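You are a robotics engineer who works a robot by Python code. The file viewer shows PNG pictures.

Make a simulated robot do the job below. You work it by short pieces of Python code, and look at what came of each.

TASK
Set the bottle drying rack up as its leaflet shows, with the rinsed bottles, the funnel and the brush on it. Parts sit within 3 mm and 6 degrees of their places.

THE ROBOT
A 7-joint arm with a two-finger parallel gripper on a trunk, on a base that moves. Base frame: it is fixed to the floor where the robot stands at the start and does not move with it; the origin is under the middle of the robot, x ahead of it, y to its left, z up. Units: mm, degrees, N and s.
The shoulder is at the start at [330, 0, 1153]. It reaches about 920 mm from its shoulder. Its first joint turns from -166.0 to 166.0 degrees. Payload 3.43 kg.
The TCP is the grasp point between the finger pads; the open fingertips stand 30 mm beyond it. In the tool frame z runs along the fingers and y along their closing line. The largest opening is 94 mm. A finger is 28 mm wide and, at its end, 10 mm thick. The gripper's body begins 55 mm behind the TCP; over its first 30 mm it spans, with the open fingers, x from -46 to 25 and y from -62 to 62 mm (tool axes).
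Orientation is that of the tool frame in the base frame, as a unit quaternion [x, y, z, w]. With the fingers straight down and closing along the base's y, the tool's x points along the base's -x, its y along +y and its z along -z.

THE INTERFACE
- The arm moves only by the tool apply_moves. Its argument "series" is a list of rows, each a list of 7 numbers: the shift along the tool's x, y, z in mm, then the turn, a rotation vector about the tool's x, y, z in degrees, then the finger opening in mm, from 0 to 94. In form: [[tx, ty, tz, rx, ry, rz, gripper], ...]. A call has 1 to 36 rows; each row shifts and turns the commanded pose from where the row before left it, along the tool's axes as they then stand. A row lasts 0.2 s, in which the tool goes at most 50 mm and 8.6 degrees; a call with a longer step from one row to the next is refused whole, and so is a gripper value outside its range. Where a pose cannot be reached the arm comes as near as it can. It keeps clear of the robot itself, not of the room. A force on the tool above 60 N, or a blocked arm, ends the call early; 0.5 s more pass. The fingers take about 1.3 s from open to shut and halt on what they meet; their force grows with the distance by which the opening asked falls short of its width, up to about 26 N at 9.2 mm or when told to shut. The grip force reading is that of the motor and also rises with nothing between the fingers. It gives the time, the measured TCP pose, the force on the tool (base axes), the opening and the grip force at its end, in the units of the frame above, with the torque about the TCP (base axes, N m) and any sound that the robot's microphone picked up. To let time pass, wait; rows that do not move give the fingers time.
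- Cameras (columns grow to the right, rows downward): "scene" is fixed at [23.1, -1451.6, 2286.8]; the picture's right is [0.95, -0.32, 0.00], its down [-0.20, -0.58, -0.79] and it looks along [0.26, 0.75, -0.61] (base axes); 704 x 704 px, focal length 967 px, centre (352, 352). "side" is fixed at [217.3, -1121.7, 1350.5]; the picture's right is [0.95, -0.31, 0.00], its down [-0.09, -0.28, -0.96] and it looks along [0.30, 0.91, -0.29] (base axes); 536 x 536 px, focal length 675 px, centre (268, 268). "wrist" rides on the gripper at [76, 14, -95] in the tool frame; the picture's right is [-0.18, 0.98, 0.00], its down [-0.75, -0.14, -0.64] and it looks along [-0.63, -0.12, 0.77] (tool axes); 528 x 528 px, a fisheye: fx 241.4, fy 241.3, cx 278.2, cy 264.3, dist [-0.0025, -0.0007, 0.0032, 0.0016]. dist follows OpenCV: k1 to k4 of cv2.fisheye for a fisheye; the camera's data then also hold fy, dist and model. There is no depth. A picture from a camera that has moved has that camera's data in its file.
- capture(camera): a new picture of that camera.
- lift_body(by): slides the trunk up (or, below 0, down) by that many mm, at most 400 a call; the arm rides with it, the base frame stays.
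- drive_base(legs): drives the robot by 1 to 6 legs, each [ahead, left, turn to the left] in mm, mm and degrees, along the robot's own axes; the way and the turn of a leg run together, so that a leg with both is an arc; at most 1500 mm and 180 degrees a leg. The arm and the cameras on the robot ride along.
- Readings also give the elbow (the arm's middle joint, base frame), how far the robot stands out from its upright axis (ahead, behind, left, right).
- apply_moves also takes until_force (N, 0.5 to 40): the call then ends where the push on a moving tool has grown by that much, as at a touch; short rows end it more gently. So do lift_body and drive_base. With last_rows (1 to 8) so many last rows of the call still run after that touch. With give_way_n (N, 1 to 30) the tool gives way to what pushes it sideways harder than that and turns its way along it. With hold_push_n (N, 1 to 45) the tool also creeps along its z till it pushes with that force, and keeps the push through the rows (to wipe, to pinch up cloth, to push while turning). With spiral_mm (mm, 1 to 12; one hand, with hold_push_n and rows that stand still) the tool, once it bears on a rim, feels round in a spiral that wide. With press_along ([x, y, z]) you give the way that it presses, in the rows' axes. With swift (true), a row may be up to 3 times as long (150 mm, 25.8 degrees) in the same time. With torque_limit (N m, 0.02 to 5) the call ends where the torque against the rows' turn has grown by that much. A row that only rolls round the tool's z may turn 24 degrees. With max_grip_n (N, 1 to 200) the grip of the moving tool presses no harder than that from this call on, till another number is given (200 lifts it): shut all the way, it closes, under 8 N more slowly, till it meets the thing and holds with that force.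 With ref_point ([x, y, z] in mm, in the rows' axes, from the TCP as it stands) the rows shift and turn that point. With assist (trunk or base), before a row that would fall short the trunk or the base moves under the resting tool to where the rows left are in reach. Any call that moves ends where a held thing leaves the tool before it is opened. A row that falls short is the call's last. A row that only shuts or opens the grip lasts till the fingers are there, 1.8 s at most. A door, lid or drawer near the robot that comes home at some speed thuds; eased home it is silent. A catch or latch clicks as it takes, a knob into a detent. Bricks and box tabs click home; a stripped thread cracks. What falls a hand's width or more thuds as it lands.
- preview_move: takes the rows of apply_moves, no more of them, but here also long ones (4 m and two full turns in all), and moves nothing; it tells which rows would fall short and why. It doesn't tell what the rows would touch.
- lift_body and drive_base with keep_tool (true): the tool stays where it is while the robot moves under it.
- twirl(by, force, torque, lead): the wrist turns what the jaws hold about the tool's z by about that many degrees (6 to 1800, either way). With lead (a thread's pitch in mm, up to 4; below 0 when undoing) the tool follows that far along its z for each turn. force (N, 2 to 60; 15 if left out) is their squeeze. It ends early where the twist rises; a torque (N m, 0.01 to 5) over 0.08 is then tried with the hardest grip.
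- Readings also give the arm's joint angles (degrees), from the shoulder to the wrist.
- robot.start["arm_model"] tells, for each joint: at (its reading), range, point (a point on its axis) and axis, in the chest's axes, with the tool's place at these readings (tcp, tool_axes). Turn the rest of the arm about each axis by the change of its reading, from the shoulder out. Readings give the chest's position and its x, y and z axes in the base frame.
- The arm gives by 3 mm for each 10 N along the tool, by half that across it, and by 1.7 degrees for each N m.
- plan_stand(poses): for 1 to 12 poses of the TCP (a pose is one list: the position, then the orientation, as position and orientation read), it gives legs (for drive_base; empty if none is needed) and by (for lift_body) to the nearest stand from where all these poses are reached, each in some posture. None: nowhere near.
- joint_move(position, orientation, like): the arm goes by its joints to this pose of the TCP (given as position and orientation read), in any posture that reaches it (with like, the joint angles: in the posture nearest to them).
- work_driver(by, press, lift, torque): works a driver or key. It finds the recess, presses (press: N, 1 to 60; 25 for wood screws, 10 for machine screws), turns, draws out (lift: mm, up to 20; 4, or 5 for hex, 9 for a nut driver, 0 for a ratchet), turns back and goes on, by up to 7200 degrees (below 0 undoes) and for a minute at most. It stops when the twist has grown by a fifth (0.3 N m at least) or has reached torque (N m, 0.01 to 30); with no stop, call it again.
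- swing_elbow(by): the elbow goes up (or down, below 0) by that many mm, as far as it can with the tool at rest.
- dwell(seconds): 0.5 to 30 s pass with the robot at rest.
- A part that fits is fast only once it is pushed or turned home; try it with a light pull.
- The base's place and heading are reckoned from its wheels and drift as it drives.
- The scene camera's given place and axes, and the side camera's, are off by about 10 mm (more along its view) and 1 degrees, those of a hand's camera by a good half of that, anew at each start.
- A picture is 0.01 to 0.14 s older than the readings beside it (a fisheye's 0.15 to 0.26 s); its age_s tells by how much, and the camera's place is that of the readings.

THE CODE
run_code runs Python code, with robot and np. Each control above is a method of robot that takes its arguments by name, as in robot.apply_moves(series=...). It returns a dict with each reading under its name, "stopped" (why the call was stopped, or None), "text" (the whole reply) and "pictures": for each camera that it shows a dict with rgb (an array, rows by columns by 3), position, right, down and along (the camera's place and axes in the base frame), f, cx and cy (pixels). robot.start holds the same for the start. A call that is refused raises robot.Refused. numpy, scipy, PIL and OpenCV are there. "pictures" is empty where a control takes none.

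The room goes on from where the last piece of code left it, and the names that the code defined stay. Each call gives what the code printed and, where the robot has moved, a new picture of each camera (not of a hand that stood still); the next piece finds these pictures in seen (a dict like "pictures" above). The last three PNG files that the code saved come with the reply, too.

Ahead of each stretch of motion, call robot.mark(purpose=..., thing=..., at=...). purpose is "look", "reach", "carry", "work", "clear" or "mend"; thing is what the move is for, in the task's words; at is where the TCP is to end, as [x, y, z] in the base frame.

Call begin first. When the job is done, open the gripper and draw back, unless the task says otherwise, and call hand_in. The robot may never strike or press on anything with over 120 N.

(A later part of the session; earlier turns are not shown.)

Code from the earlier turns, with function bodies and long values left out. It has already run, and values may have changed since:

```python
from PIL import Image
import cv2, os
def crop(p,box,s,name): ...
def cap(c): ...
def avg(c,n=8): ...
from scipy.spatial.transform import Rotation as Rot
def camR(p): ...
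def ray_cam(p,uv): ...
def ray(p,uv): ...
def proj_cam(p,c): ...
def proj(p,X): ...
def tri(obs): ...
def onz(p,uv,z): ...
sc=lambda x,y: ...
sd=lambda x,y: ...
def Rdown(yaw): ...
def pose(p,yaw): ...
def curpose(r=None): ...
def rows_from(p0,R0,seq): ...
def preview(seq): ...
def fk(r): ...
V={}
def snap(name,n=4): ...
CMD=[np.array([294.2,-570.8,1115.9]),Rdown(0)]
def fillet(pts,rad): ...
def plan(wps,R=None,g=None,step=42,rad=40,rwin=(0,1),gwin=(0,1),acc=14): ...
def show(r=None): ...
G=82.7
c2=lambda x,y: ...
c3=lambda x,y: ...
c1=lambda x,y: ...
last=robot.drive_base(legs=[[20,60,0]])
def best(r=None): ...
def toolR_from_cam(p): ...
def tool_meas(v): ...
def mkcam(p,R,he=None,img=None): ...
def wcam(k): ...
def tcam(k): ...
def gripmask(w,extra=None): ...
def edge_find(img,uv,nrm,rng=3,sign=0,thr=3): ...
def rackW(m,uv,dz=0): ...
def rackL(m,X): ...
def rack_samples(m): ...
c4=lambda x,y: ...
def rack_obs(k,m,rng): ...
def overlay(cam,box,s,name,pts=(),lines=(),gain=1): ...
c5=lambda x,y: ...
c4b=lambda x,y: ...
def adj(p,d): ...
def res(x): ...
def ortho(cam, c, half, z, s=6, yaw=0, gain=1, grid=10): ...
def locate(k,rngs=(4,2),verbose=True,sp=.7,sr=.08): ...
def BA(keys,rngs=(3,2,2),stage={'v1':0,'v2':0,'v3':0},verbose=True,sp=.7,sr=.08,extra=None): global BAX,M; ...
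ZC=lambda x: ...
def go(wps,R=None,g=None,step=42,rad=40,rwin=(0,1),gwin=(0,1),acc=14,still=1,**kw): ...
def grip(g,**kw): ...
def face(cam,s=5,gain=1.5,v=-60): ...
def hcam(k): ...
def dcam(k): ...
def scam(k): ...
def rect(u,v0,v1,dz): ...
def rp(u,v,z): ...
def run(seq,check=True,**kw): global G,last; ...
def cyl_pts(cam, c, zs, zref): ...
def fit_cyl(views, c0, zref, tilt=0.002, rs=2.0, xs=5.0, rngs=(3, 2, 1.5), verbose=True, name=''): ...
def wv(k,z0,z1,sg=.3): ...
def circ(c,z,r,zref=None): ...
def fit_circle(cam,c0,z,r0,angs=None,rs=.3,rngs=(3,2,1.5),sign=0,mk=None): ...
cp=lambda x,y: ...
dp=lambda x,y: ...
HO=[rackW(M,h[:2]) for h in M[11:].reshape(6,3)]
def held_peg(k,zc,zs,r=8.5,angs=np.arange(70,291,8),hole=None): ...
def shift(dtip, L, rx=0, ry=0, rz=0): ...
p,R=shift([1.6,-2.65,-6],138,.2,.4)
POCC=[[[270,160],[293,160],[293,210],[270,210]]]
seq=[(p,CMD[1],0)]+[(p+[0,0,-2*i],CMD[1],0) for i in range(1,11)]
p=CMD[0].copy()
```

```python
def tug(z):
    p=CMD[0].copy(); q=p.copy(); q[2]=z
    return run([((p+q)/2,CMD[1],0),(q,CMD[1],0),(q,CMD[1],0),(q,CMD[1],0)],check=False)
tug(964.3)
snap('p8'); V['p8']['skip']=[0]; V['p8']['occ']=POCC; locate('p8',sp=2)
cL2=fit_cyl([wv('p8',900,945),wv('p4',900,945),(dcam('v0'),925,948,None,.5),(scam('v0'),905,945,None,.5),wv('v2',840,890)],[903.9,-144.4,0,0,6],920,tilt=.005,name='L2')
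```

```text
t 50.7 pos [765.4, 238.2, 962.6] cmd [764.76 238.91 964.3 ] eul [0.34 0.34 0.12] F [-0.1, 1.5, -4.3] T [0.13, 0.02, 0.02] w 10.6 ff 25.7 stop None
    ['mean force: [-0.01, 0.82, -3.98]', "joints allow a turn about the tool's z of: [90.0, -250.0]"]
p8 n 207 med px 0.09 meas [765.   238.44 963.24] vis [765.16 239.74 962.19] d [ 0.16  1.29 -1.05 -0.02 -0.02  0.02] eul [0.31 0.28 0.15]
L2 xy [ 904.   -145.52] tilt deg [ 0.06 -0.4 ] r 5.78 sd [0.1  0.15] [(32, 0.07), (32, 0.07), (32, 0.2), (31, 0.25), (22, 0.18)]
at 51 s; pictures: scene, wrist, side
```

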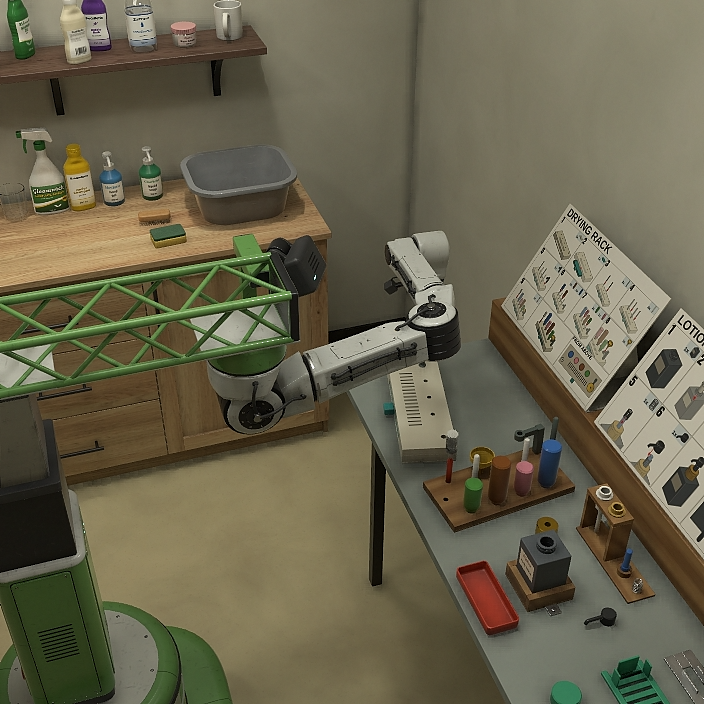

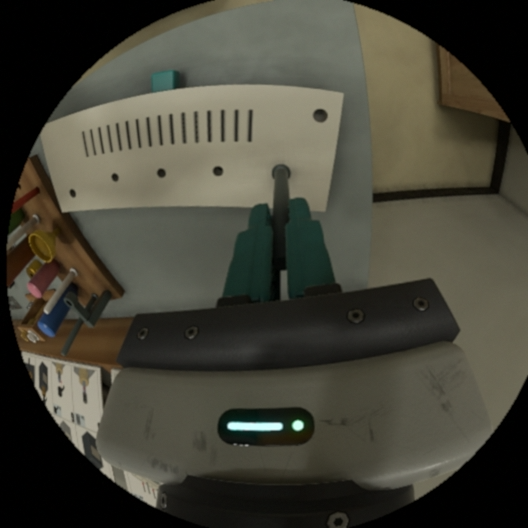

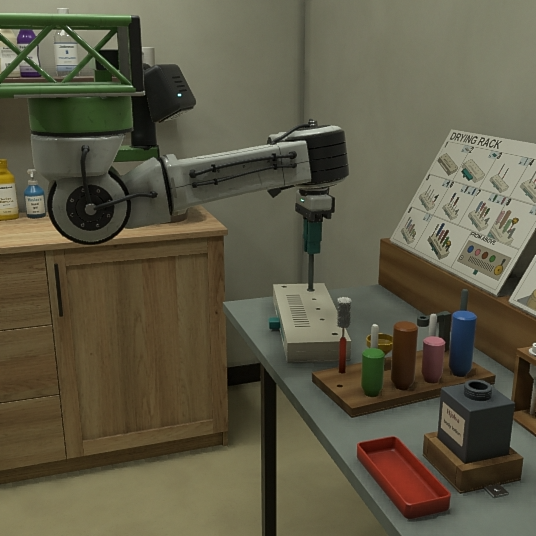

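```python
robot.mark(purpose='clear',thing='first long peg',at=[790,238,1020])
grip(28)
robot.mark(purpose='reach',thing='second long peg',at=[904,-145,927])
go([[790,238,1022],[900,-125,1012],[903.5,-145.3,996]],R=0,rad=[35,20],still=2)
def occ_cyl(k,c,z0,z1,r):
    cam=mkcam(*tool_meas(V[k])[:2]); q=proj(cam,np.vstack([circ(c,z,r) for z in np.linspace(z0,z1,8)]))
    return cv2.convexHull(q.astype(np.int32))[:,0].tolist()
ON=[(HO[0],842,976,9)]; SKIP=[0]
def look(k,held=None,skip=(),**kw):
    snap(k); V[k]['skip']=list(SKIP)+list(skip); V[k]['occ']=[occ_cyl(k,*o) for o in ON]+(held or []); return locate(k,sp=2,**kw)
look('q1')
cL2=fit_cyl([wv('q1',835,945),wv('p8',900,945),wv('p4',900,945)],[904,-145,0,0,6],920,tilt=.005,name='L2')
crop(V['q1']['w'],(130,60,450,320),4,'a.png')
```

```text
t 52.4 pos [765.0, 238.4, 963.5] cmd [764.76 238.91 964.3 ] eul [0.23 0.34 0.12] F [0.1, 0.0, -1.1] T [-0.02, -0.04, -0.01] w 27.8 ff 0.1 stop None
    ['mean force: [-0.29, 0.29, -1.09]', "joints allow a turn about the tool's z of: [90.0, -250.0]"]
t 55.7 pos [904.0, -147.1, 996.0] cmd [ 903.5 -145.3  996. ] eul [-0.23 -0.11  0.23] F [-0.7, -1.4, -0.6] T [0.0, -0.02, 0.03] w 27.8 ff 0.1 stop None
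    ['mean force: [-0.05, -0.24, -0.11]', "joints allow a turn about the tool's z of: [130.0, -210.0]"]
q1 n 0 med px 0.00 meas [ 904.47 -146.4   996.77] vis [ 904.47 -146.4   996.77] d [0. 0. 0. 0. 0. 0.] eul [-0.28 -0.05  0.17]
L2 xy [ 903.22 -144.33] tilt deg [0.06 0.09] r 5.91 sd [0.12 0.08] [(26, 0.13), (32, 0.1), (32, 0.09)]
at 56 s; pictures: scene, wrist, side, a.png
```

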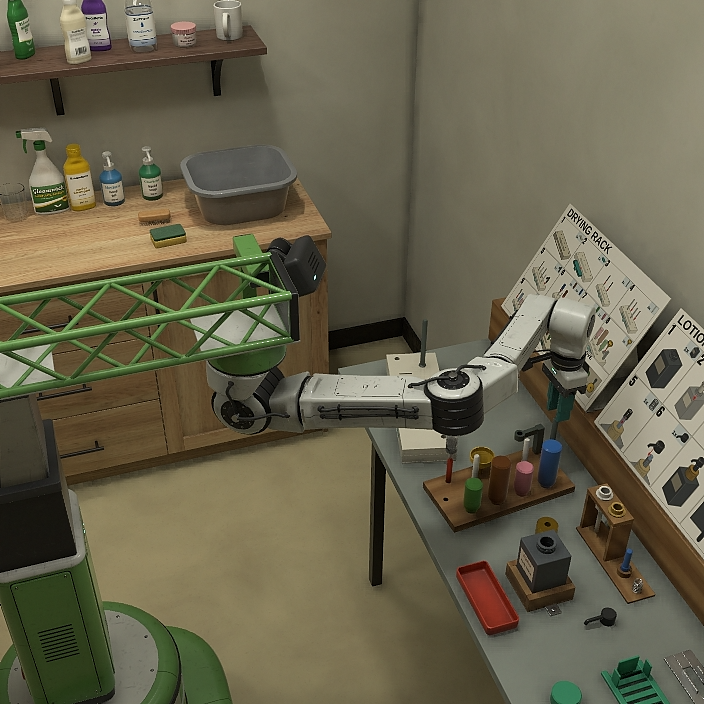

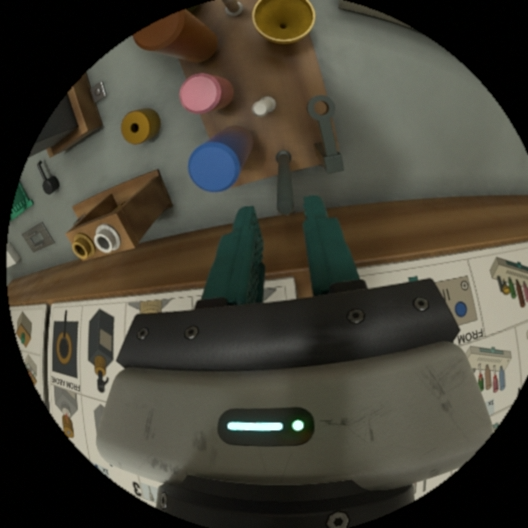

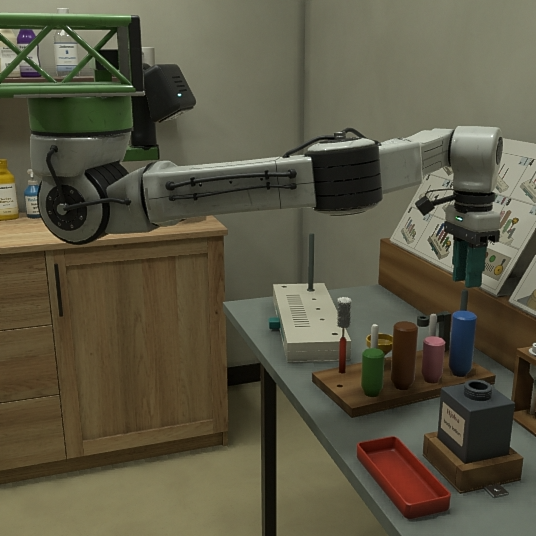

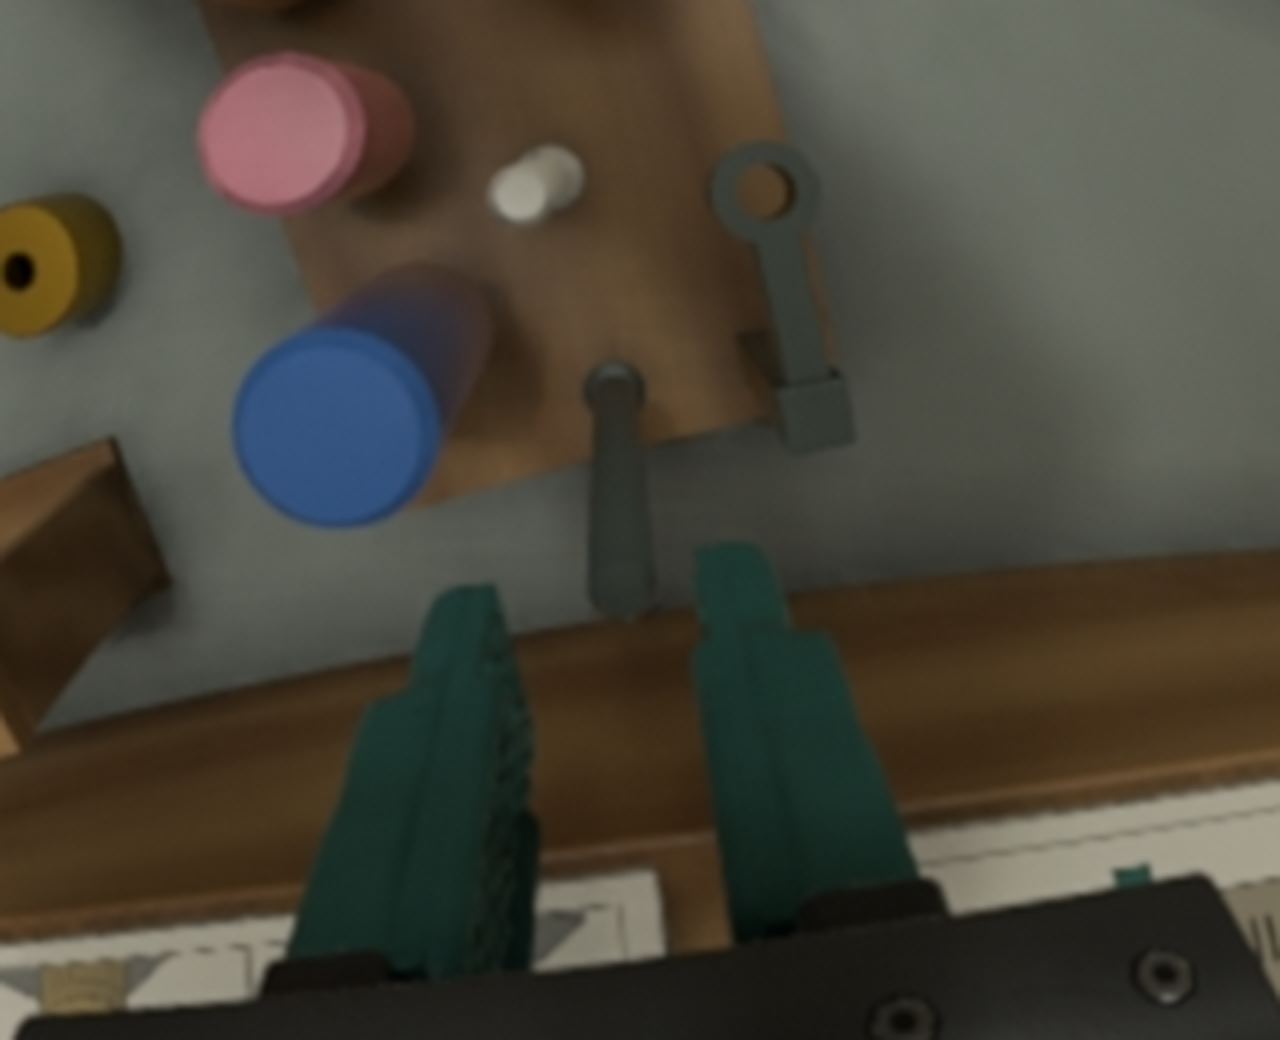

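```python
def peg_rel(k,xy,zc=817.5,ztop=None):
    p,R=V[k]['ba']; cam=wcam(k)
    c,n,e=fit_circle(cam,xy,zc,8.8,np.arange(70,291,8),rs=.3)
    cy=fit_cyl([wv(k,zc+20,ztop or p[2]-55)],[c[0],c[1],0,0,5.9],zc,tilt=np.array([.001,.03]),xs=np.array([.05,3]),name='axis')
    print('collar',c,n,e,'rel',c[:2]-p[:2]); return c,cy
c,cy=peg_rel('q1',[903.5,-144.5],ztop=945)
p0=V['q1']['ba'][0]; d=np.array([c[0]-p0[0],cy[1]+cy[3]*100-p0[1]]); print(d)
t=np.r_[CMD[0][:2]+d,927]
go([t+[0,0,45],t],R=Rot.from_rotvec([.2,0,0],degrees=True)*CMD[1],g=22,gwin=(.5,.9),acc=10,rad=10,still=2)
look('q2'); c,cy=peg_rel('q2',c[:2])
```

```text
axis xy [ 904.1  -144.56] tilt deg [0.   0.07] r 6.07 sd [0.05 0.21] [(29, 0.13)]
collar [ 904.1  -144.83    9.03] 25 0.08 rel [-0.37  1.57]
[-0.37  1.96]
t 57.2 pos [903.7, -143.3, 927.9] cmd [ 903.13 -143.34  927.  ] eul [ 0.23 -0.11  0.11] F [-0.7, -0.4, -0.2] T [-0.04, 0.04, 0.01] w 21.7 ff 0.0 stop None
    ['mean force: [0.21, -0.16, -0.54]', "joints allow a turn about the tool's z of: [130.0, -210.0]"]
q2 n 0 med px 0.00 meas [ 903.41 -143.23  928.53] vis [ 903.41 -143.23  928.53] d [0. 0. 0. 0. 0. 0.] eul [ 0.19 -0.08  0.11]
axis xy [ 905.39 -144.33] tilt deg [-0.    0.08] r 5.94 sd [0.05 0.31] [(21, 0.09)]
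collar [ 905.39 -144.49    9.15] 27 0.08 rel [ 1.98 -1.26]
at 57 s; pictures: scene, wrist, side
```

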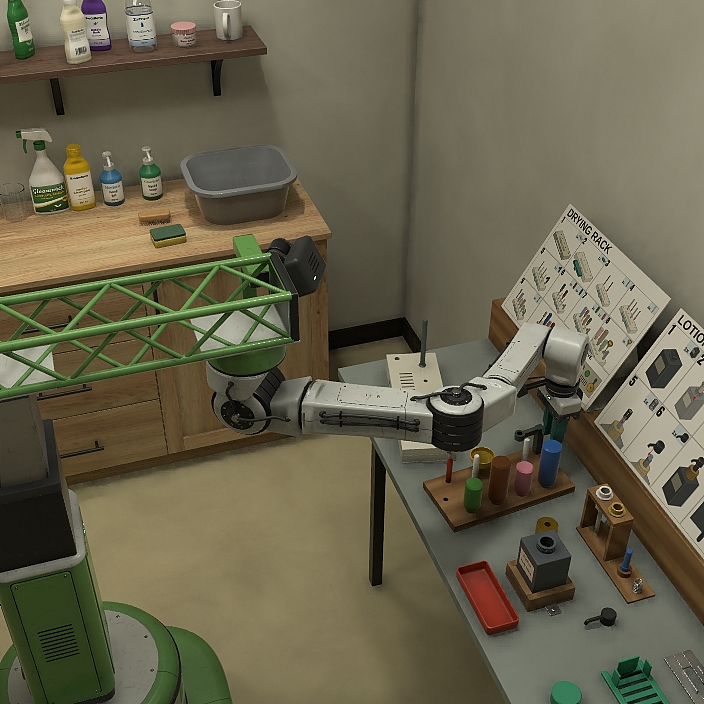

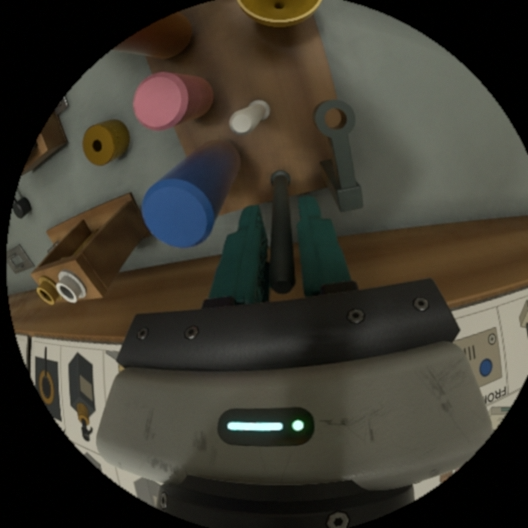

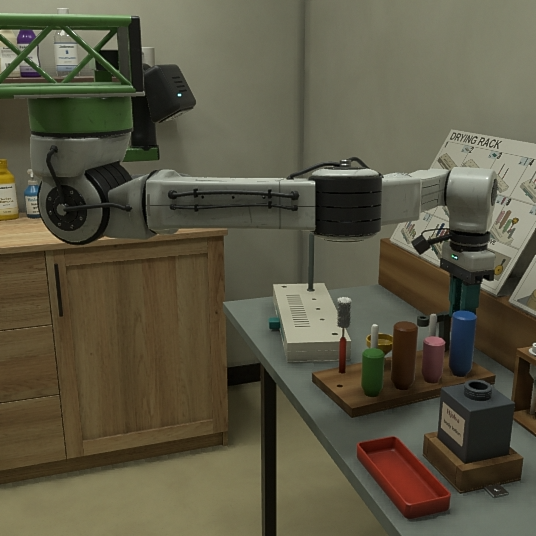

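```python
p=CMD[0]+[.8,-.8,0]
run([(p,CMD[1],22),(p,CMD[1],0)],check=False)
look('q3'); c,cy=peg_rel('q3',c[:2])
robot.mark(purpose='carry',thing='second long peg',at=[734,124,952])
p=CMD[0].copy()
run([(p+[0,0,z],CMD[1],0) for z in (3,8,13,18,23)],until_force=14)
look('q4')
Image.fromarray(np.hstack([cv2.resize(np.clip(V[k]['w']['f32'][150:310,235:335]*1.8,0,255).astype(np.uint8),None,fx=6,fy=6,interpolation=cv2.INTER_CUBIC) for k in ('q3','q4')])).save('a.png')
```

```text
t 58.1 pos [904.6, -145.3, 929.2] cmd [ 903.93 -144.14  927.  ] eul [ 0.11 -0.    0.11] F [0.2, -1.1, 0.5] T [0.03, 0.0, -0.01] w 10.8 ff 26.0 stop None
    ["joints allow a turn about the tool's z of: [130.0, -210.0]"]
q3 n 0 med px 0.00 meas [ 904.5  -145.44  929.6 ] vis [ 904.5  -145.44  929.6 ] d [0. 0. 0. 0. 0. 0.] eul [ 0.09 -0.01  0.13]
axis xy [ 905.34 -146.54] tilt deg [0.   1.26] r 5.74 sd [0.05 0.31] [(17, 0.05)]
collar [ 905.34 -145.77    9.19] 21 0.08 rel [ 0.84 -0.33]
t 59.6 pos [904.5, -144.7, 951.7] cmd [ 903.93 -144.14  950.  ] eul [ 0.23 -0.    0.11] F [0.3, 0.0, -1.1] T [0.0, -0.03, -0.02] w 10.8 ff 26.5 stop None
    ["joints allow a turn about the tool's z of: [130.0, -210.0]"]
q4 n 0 med px 0.00 meas [ 904.3  -145.06  952.41] vis [ 904.3  -145.06  952.41] d [0. 0. 0. 0. 0. 0.] eul [ 0.17 -0.01  0.13]
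at 60 s; pictures: scene, wrist, side, a.png
```

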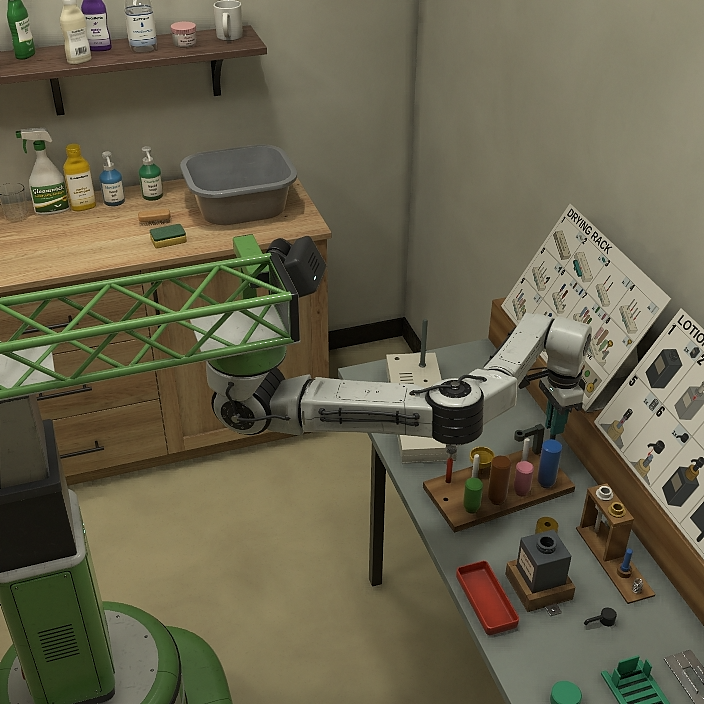

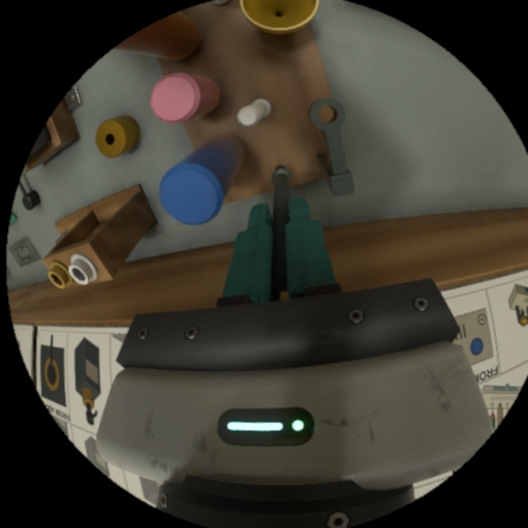

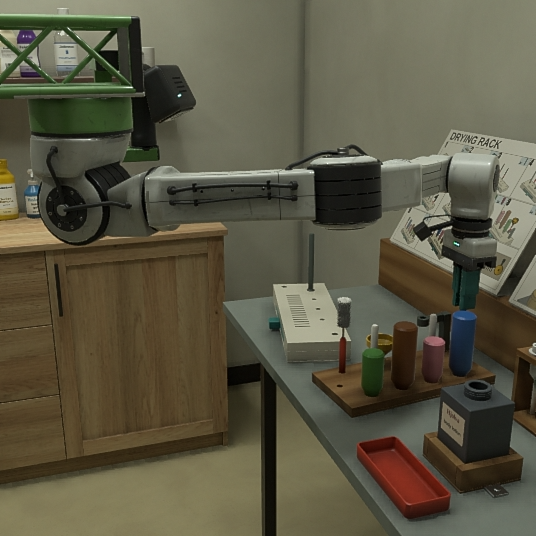

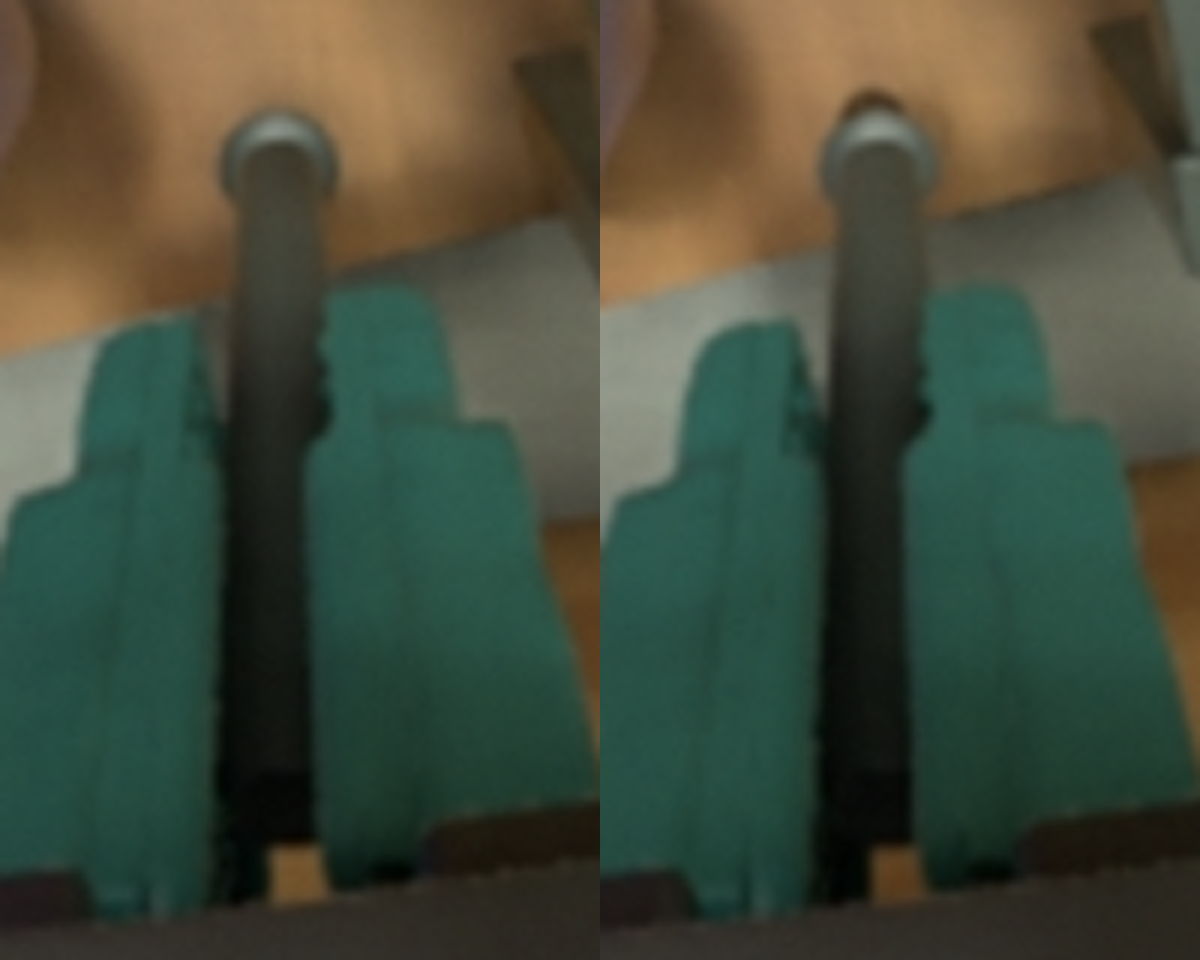

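```python
t=HO[2]+[-.6,-.3,0]; t[2]=975
go([CMD[0]+[0,0,92],[880,-60,1042],t+[0,0,30],t],rad=[22,50,18],still=2)
look('q5',POCC,[2])
c,cy=held_peg('q5',V['q5']['ba'][0][2]-110.3,(875,935)); print(HO[2])
overlay(dcam('q5'),(285,235,345,320),12,'b.png',gain=1.3)
```

```text
t 62.8 pos [735.6, 123.5, 975.1] cmd [733.52 123.3  975.  ] eul [ 0.23 -0.    0.11] F [-0.1, -0.1, -0.8] T [0.0, -0.03, 0.0] w 10.8 ff 26.0 stop None
    ['mean force: [0.29, 0.3, 0.3]', "joints allow a turn about the tool's z of: [80.0, -260.0]"]
q5 n 199 med px 0.08 meas [735.12 122.9  974.93] vis [735.35 124.65 975.02] d [ 0.24  1.75  0.08  0.02  0.02 -0.02] eul [0.18 0.03 0.13]
collar at z 864.715736271009 [735.86 124.49   8.95] 23 0.11 px [280.95 177.64]
axis xy [735.14 124.63] tilt deg [ 0.16 -0.07] r 5.73 sd [0.4 0.2] [(32, 0.06), (32, 0.16)]
[734.12 123.6  841.84]
at 63 s; pictures: scene, wrist, side, b.png
```

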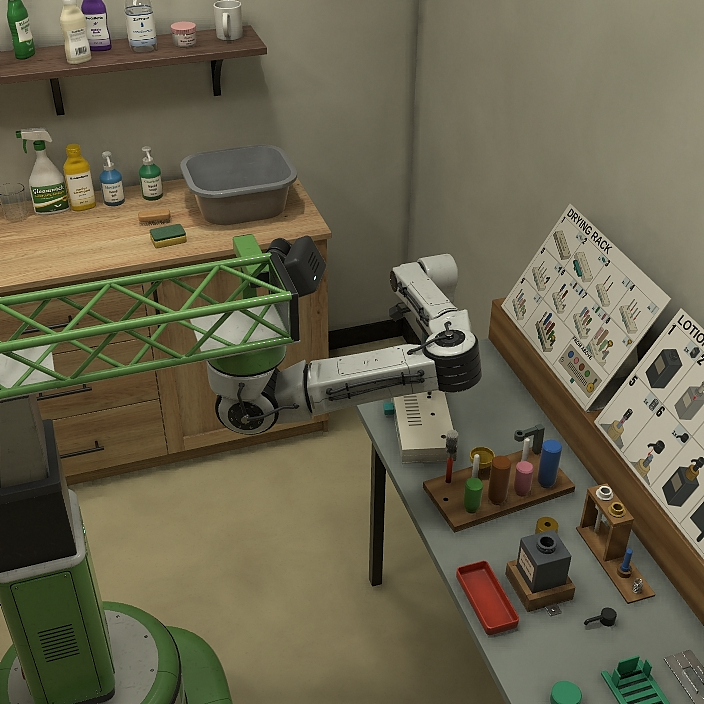

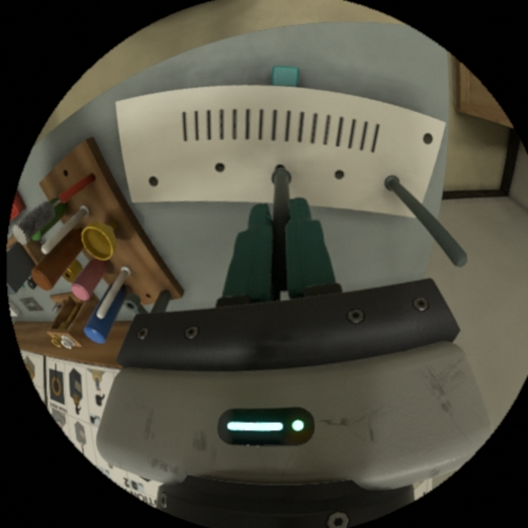

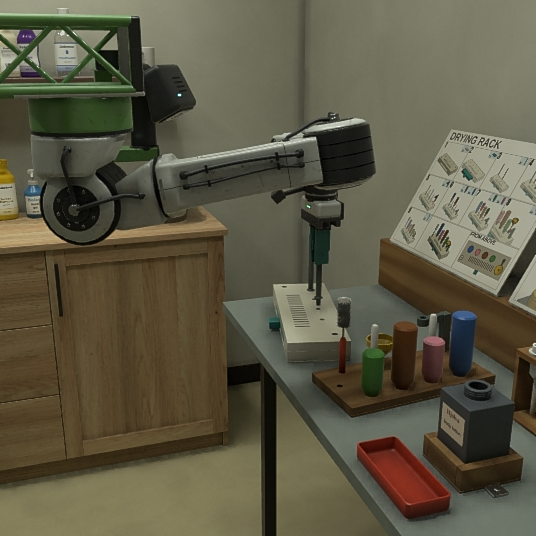

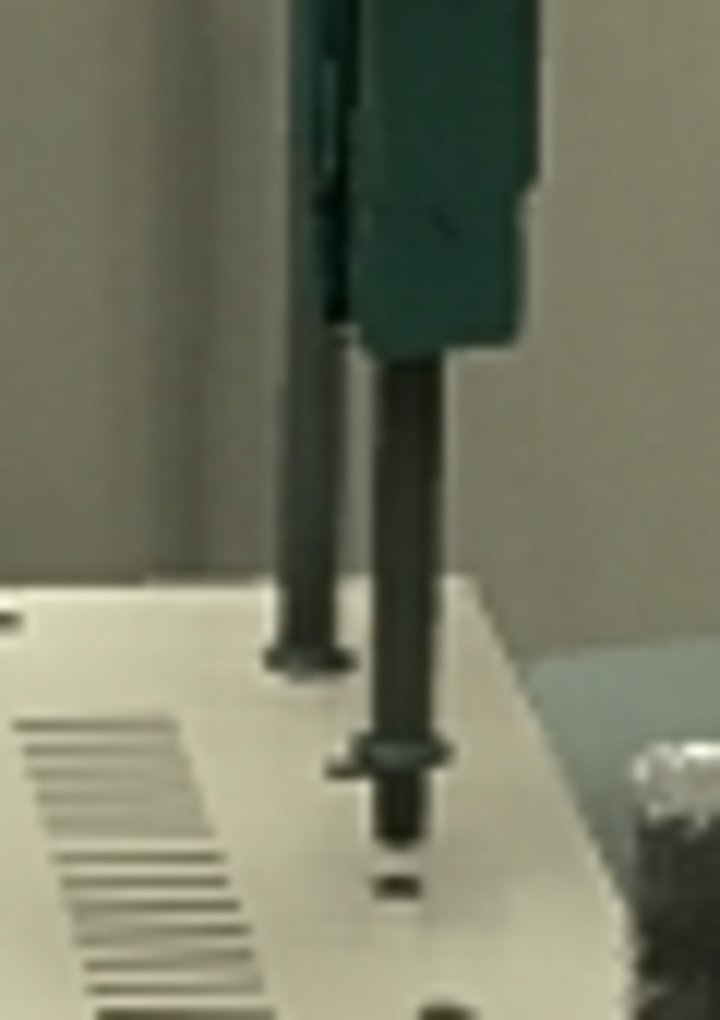

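```python
def enter(dxy,down,f=5,first=2.):
    p=CMD[0]+[dxy[0],dxy[1],-first]; n=int(np.ceil((down-first)/2.6))
    return run([(p,CMD[1],G)]+[(p+[0,0,-(down-first)*i/n],CMD[1],G) for i in range(1,n+1)],until_force=f)
def press(z,f=26):
    p=CMD[0].copy(); d=p[2]-z; n=int(np.ceil(d/4))
    return run([(p+[0,0,-d*i/n],CMD[1],G) for i in range(1,n+1)],until_force=f)
r=enter([-1.25,-.9],13)
look('q6',POCC,[2]); c,cy=held_peg('q6',V['q6']['ba'][0][2]-108.8,(870,920))
if not r['stopped'] and V['q6']['ba'][0][2]<964:
    robot.mark(purpose='work',thing='second long peg',at=[734,124,950])
    press(939.5)
    look('q7',POCC,[2]); c,cy=held_peg('q7',841.4,(865,915))
    if 'snap' in last['text']:
        tug(V['q7']['ba'][0][2]+2); look('q8',POCC,[2])
overlay(dcam(list(V)[-1]),(285,235,345,320),12,'b.png',gain=1.3)
```

```text
t 64.7 pos [733.1, 122.9, 966.7] cmd [732.27 122.4  965.41] eul [ 0.11 -0.    0.11] F [-0.5, 0.6, 1.3] T [0.0, 0.08, 0.02] w 10.8 ff 25.9 stop stopped in row 6: the force on the tool changed by as much as was asked; the commanded pose now lies on the row's line, as far along as the tool got
    ["joints allow a turn about the tool's z of: [80.0, -260.0]", "stopped in row 6: the force on the tool changed by as much as was asked; the commanded pose now lies on the row's line, as far along as the tool got"]
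q6 n 196 med px 0.08 meas [732.88 121.92 966.59] vis [733.15 123.55 966.24] d [ 0.27  1.63 -0.35  0.01  0.02  0.05] eul [0.14 0.08 0.16]
collar at z 857.4394802744295 [732.8  123.45   8.84] 28 0.11 px [280.96 177.39]
axis xy [732.88 123.5 ] tilt deg [-0.09 -0.05] r 5.70 sd [0.42 0.21] [(32, 0.06), (32, 0.19)]
at 65 s; pictures: scene, wrist, side, b.png
```

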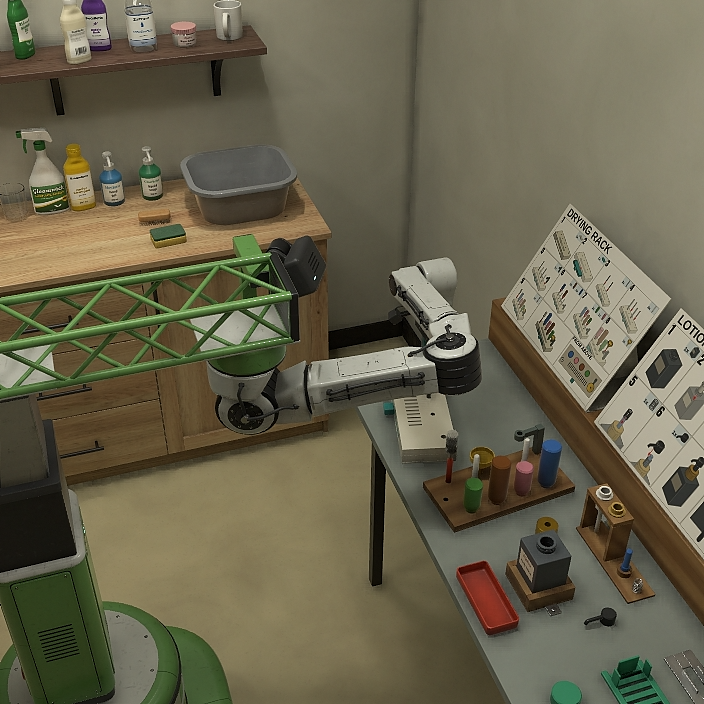

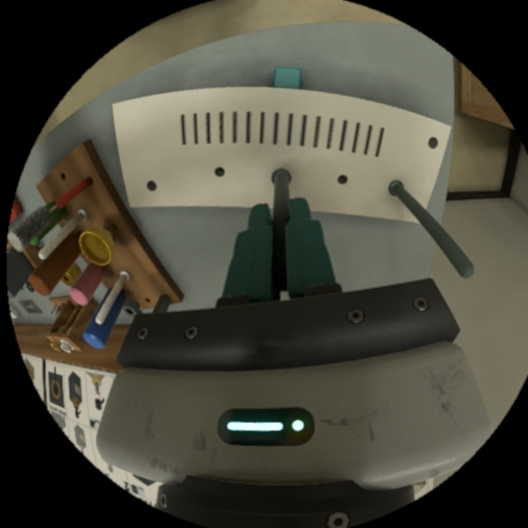

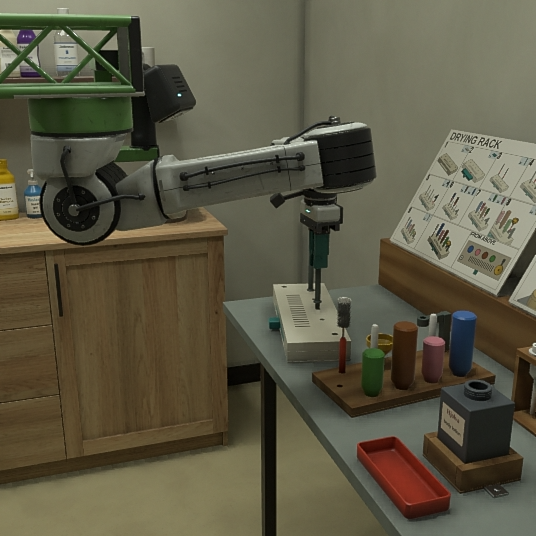

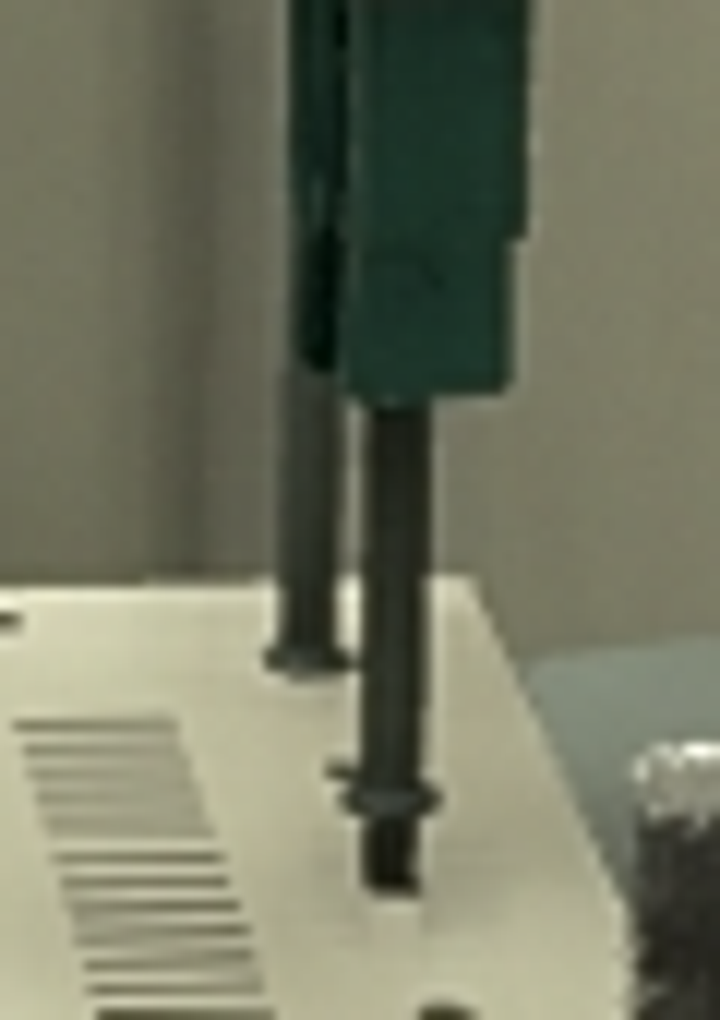

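```python
p=CMD[0]+[1.4,.15,.6]
r=run([(p,CMD[1],0),(p+[0,0,-.6],CMD[1],0)]+[(p+[0,0,-z],CMD[1],0) for z in (2,4,6)],until_force=6)
look('q6b',POCC,[2]); c,cy=held_peg('q6b',V['q6b']['ba'][0][2]-108.8,(870,920))
if V['q6b']['ba'][0][2]<963.5:
    robot.mark(purpose='work',thing='second long peg',at=[734,124,950])
    press(939.5)
    look('q7',POCC,[2]); c,cy=held_peg('q7',841.4,(865,915))
    if 'snap' in last['text']:
        tug(V['q7']['ba'][0][2]+2); look('q8',POCC,[2])
overlay(dcam(list(V)[-1]),(285,235,345,320),12,'b.png',gain=1.3)
```

```text
t 66.0 pos [732.8, 122.5, 961.8] cmd [733.67 122.55 960.01] eul [ 0.23 -0.11  0.11] F [0.5, -0.3, 1.3] T [0.0, 0.01, -0.01] w 10.8 ff 26.3 stop None
    ["joints allow a turn about the tool's z of: [80.0, -260.0]"]
q6b n 196 med px 0.08 meas [733.52 122.45 962.2 ] vis [734.23 123.49 962.65] d [ 0.71  1.04  0.45  0.02 -0.01 -0.01] eul [ 0.19 -0.08  0.15]
collar at z 853.8516005204352 [734.43 123.55   8.88] 28 0.09 px [281.09 177.62]
axis xy [734.04 123.51] tilt deg [0.26 0.02] r 5.64 sd [0.39 0.21] [(32, 0.04), (32, 0.11)]
t 67.5 pos [735.0, 123.8, 950.1] cmd [733.67 122.55 939.5 ] eul [ 0.23 -0.    0.11] F [-2.4, -1.4, 23.7] T [-0.14, 0.27, -0.03] w 10.8 ff 26.0 stop None
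    ["joints allow a turn about the tool's z of: [80.0, -260.0]", 'heard: snap']
q7 n 196 med px 0.08 meas [734.84 122.74 950.56] vis [734.72 123.75 950.2 ] d [-0.13  1.02 -0.36 -0.07  0.06 -0.01] eul [0.11 0.11 0.17]
collar at z 841.4 [734.5  123.58   8.9 ] 28 0.09 px [280.98 177.58]
axis xy [734.24 123.58] tilt deg [0.3  0.02] r 5.64 sd [0.53 0.22] [(32, 0.04), (32, 0.13)]
t 68.4 pos [733.7, 122.5, 950.5] cmd [733.67 122.55 952.2 ] eul [ 0.46 -0.34  0.11] F [2.3, 0.5, -7.6] T [0.15, -0.22, 0.05] w 10.8 ff 26.1 stop None
    ['mean force: [1.94, 1.66, -5.5]', "joints allow a turn about the tool's z of: [80.0, -260.0]"]
q8 n 196 med px 0.08 meas [733.67 122.24 951.28] vis [734.17 123.16 950.16] d [ 0.5   0.93 -1.11 -0.08  0.01 -0.05] eul [ 0.37 -0.29  0.14]
at 68 s; pictures: scene, wrist, side, b.png
```

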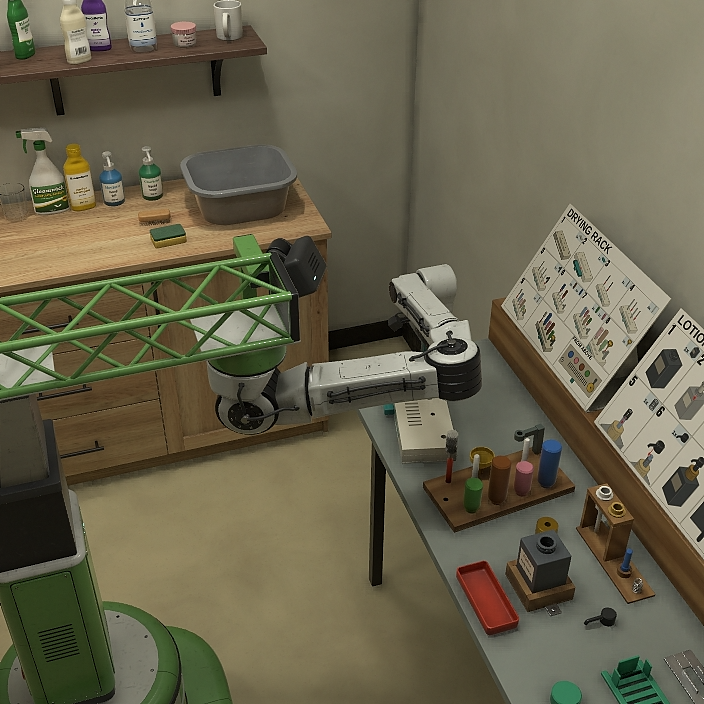

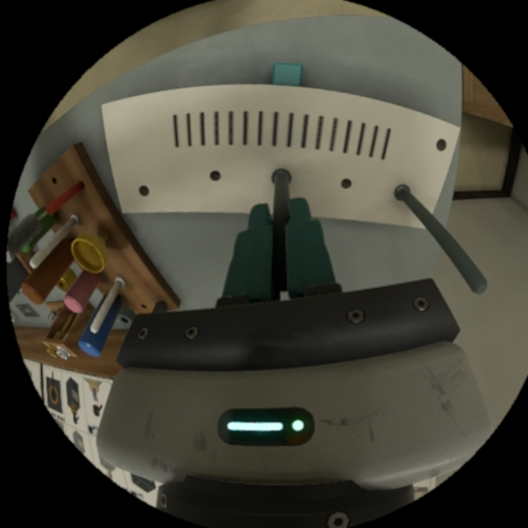

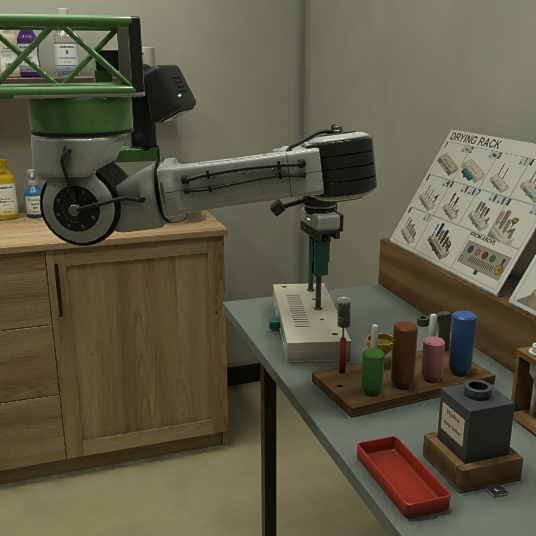

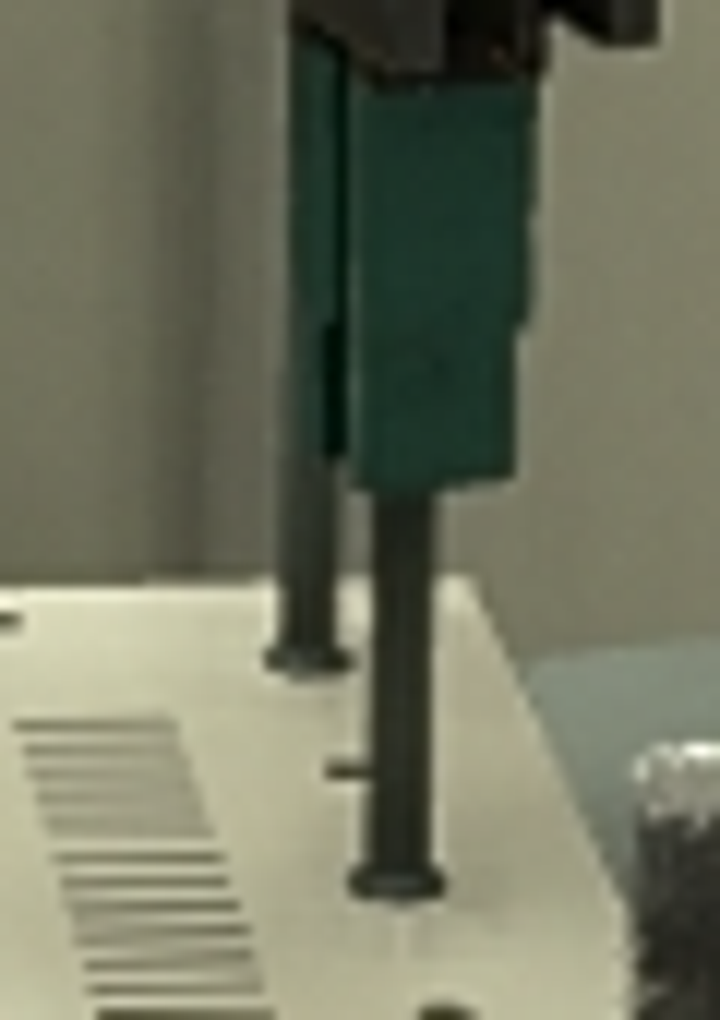

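```python
ON.append((HO[2],842,976,9)); SKIP.append(2)
robot.mark(purpose='clear',thing='second long peg',at=[765,122,1015])
grip(24)
robot.mark(purpose='reach',thing='first short peg',at=[839,-150,912])
go([[770,122,1020],[832,-125,990],[838.6,-150.8,962]],R=-14,rad=[25,20],rwin=(.3,.95),still=2)
def yaw_of(k): return (V[k]['ba'][1]*Rdown(0).inv()).as_euler('xyz',degrees=True)[2]
def collar(k,xy,zc,r=8.9):
    p,R=V[k]['ba']; c,n,e=fit_circle(wcam(k),xy,zc,r,np.arange(70,291,8)+yaw_of(k),rs=.3)
    print('collar',c,n,e,'rel',c[:2]-p[:2],'tool',R.inv().apply(np.r_[c[:2],zc]-p)); return c
look('s1'); c=collar('s1',[839,-150.5],819.3)
cy=fit_cyl([wv('s1',840,908),wv('q5',835,908),wv('q8',835,908)],[c[0],c[1],0,0,6],900,tilt=.01,name='S2')
crop(V['s1']['w'],(130,60,450,320),4,'a.png')
```

```text
t 70.0 pos [734.2, 122.5, 950.2] cmd [733.67 122.55 952.2 ] eul [ 0.57 -0.23  0.11] F [0.6, 0.2, -0.2] T [-0.02, 0.0, 0.02] w 24.0 ff 0.1 stop None
    ['mean force: [-0.07, 0.26, -0.65]', "joints allow a turn about the tool's z of: [80.0, -260.0]"]
t 72.9 pos [838.6, -153.3, 964.6] cmd [ 838.6 -150.8  962. ] eul [  0.03  -0.23 -13.55] F [-0.7, 0.2, 0.5] T [0.0, -0.02, 0.0] w 24.0 ff 0.0 stop None
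    ['mean force: [0.13, -0.44, -0.02]', "joints allow a turn about the tool's z of: [110.0, -230.0]"]
s1 n 7 med px 0.02 meas [ 839.03 -152.76  964.7 ] vis [ 838.41 -151.5   965.15] d [-0.62  1.25  0.46  0.01  0.   -0.  ] eul [  0.07  -0.17 -13.62]
collar [ 840.35 -151.62    9.25] 28 0.06 rel [ 1.94 -0.11] tool [ -1.49   0.17 145.86]
S2 xy [ 839.12 -150.73] tilt deg [-0.12  0.27] r 6.20 sd [0.18 0.13] [(30, 0.15), (32, 0.11), (32, 0.14)]
at 73 s; pictures: scene, wrist, side, a.png
```

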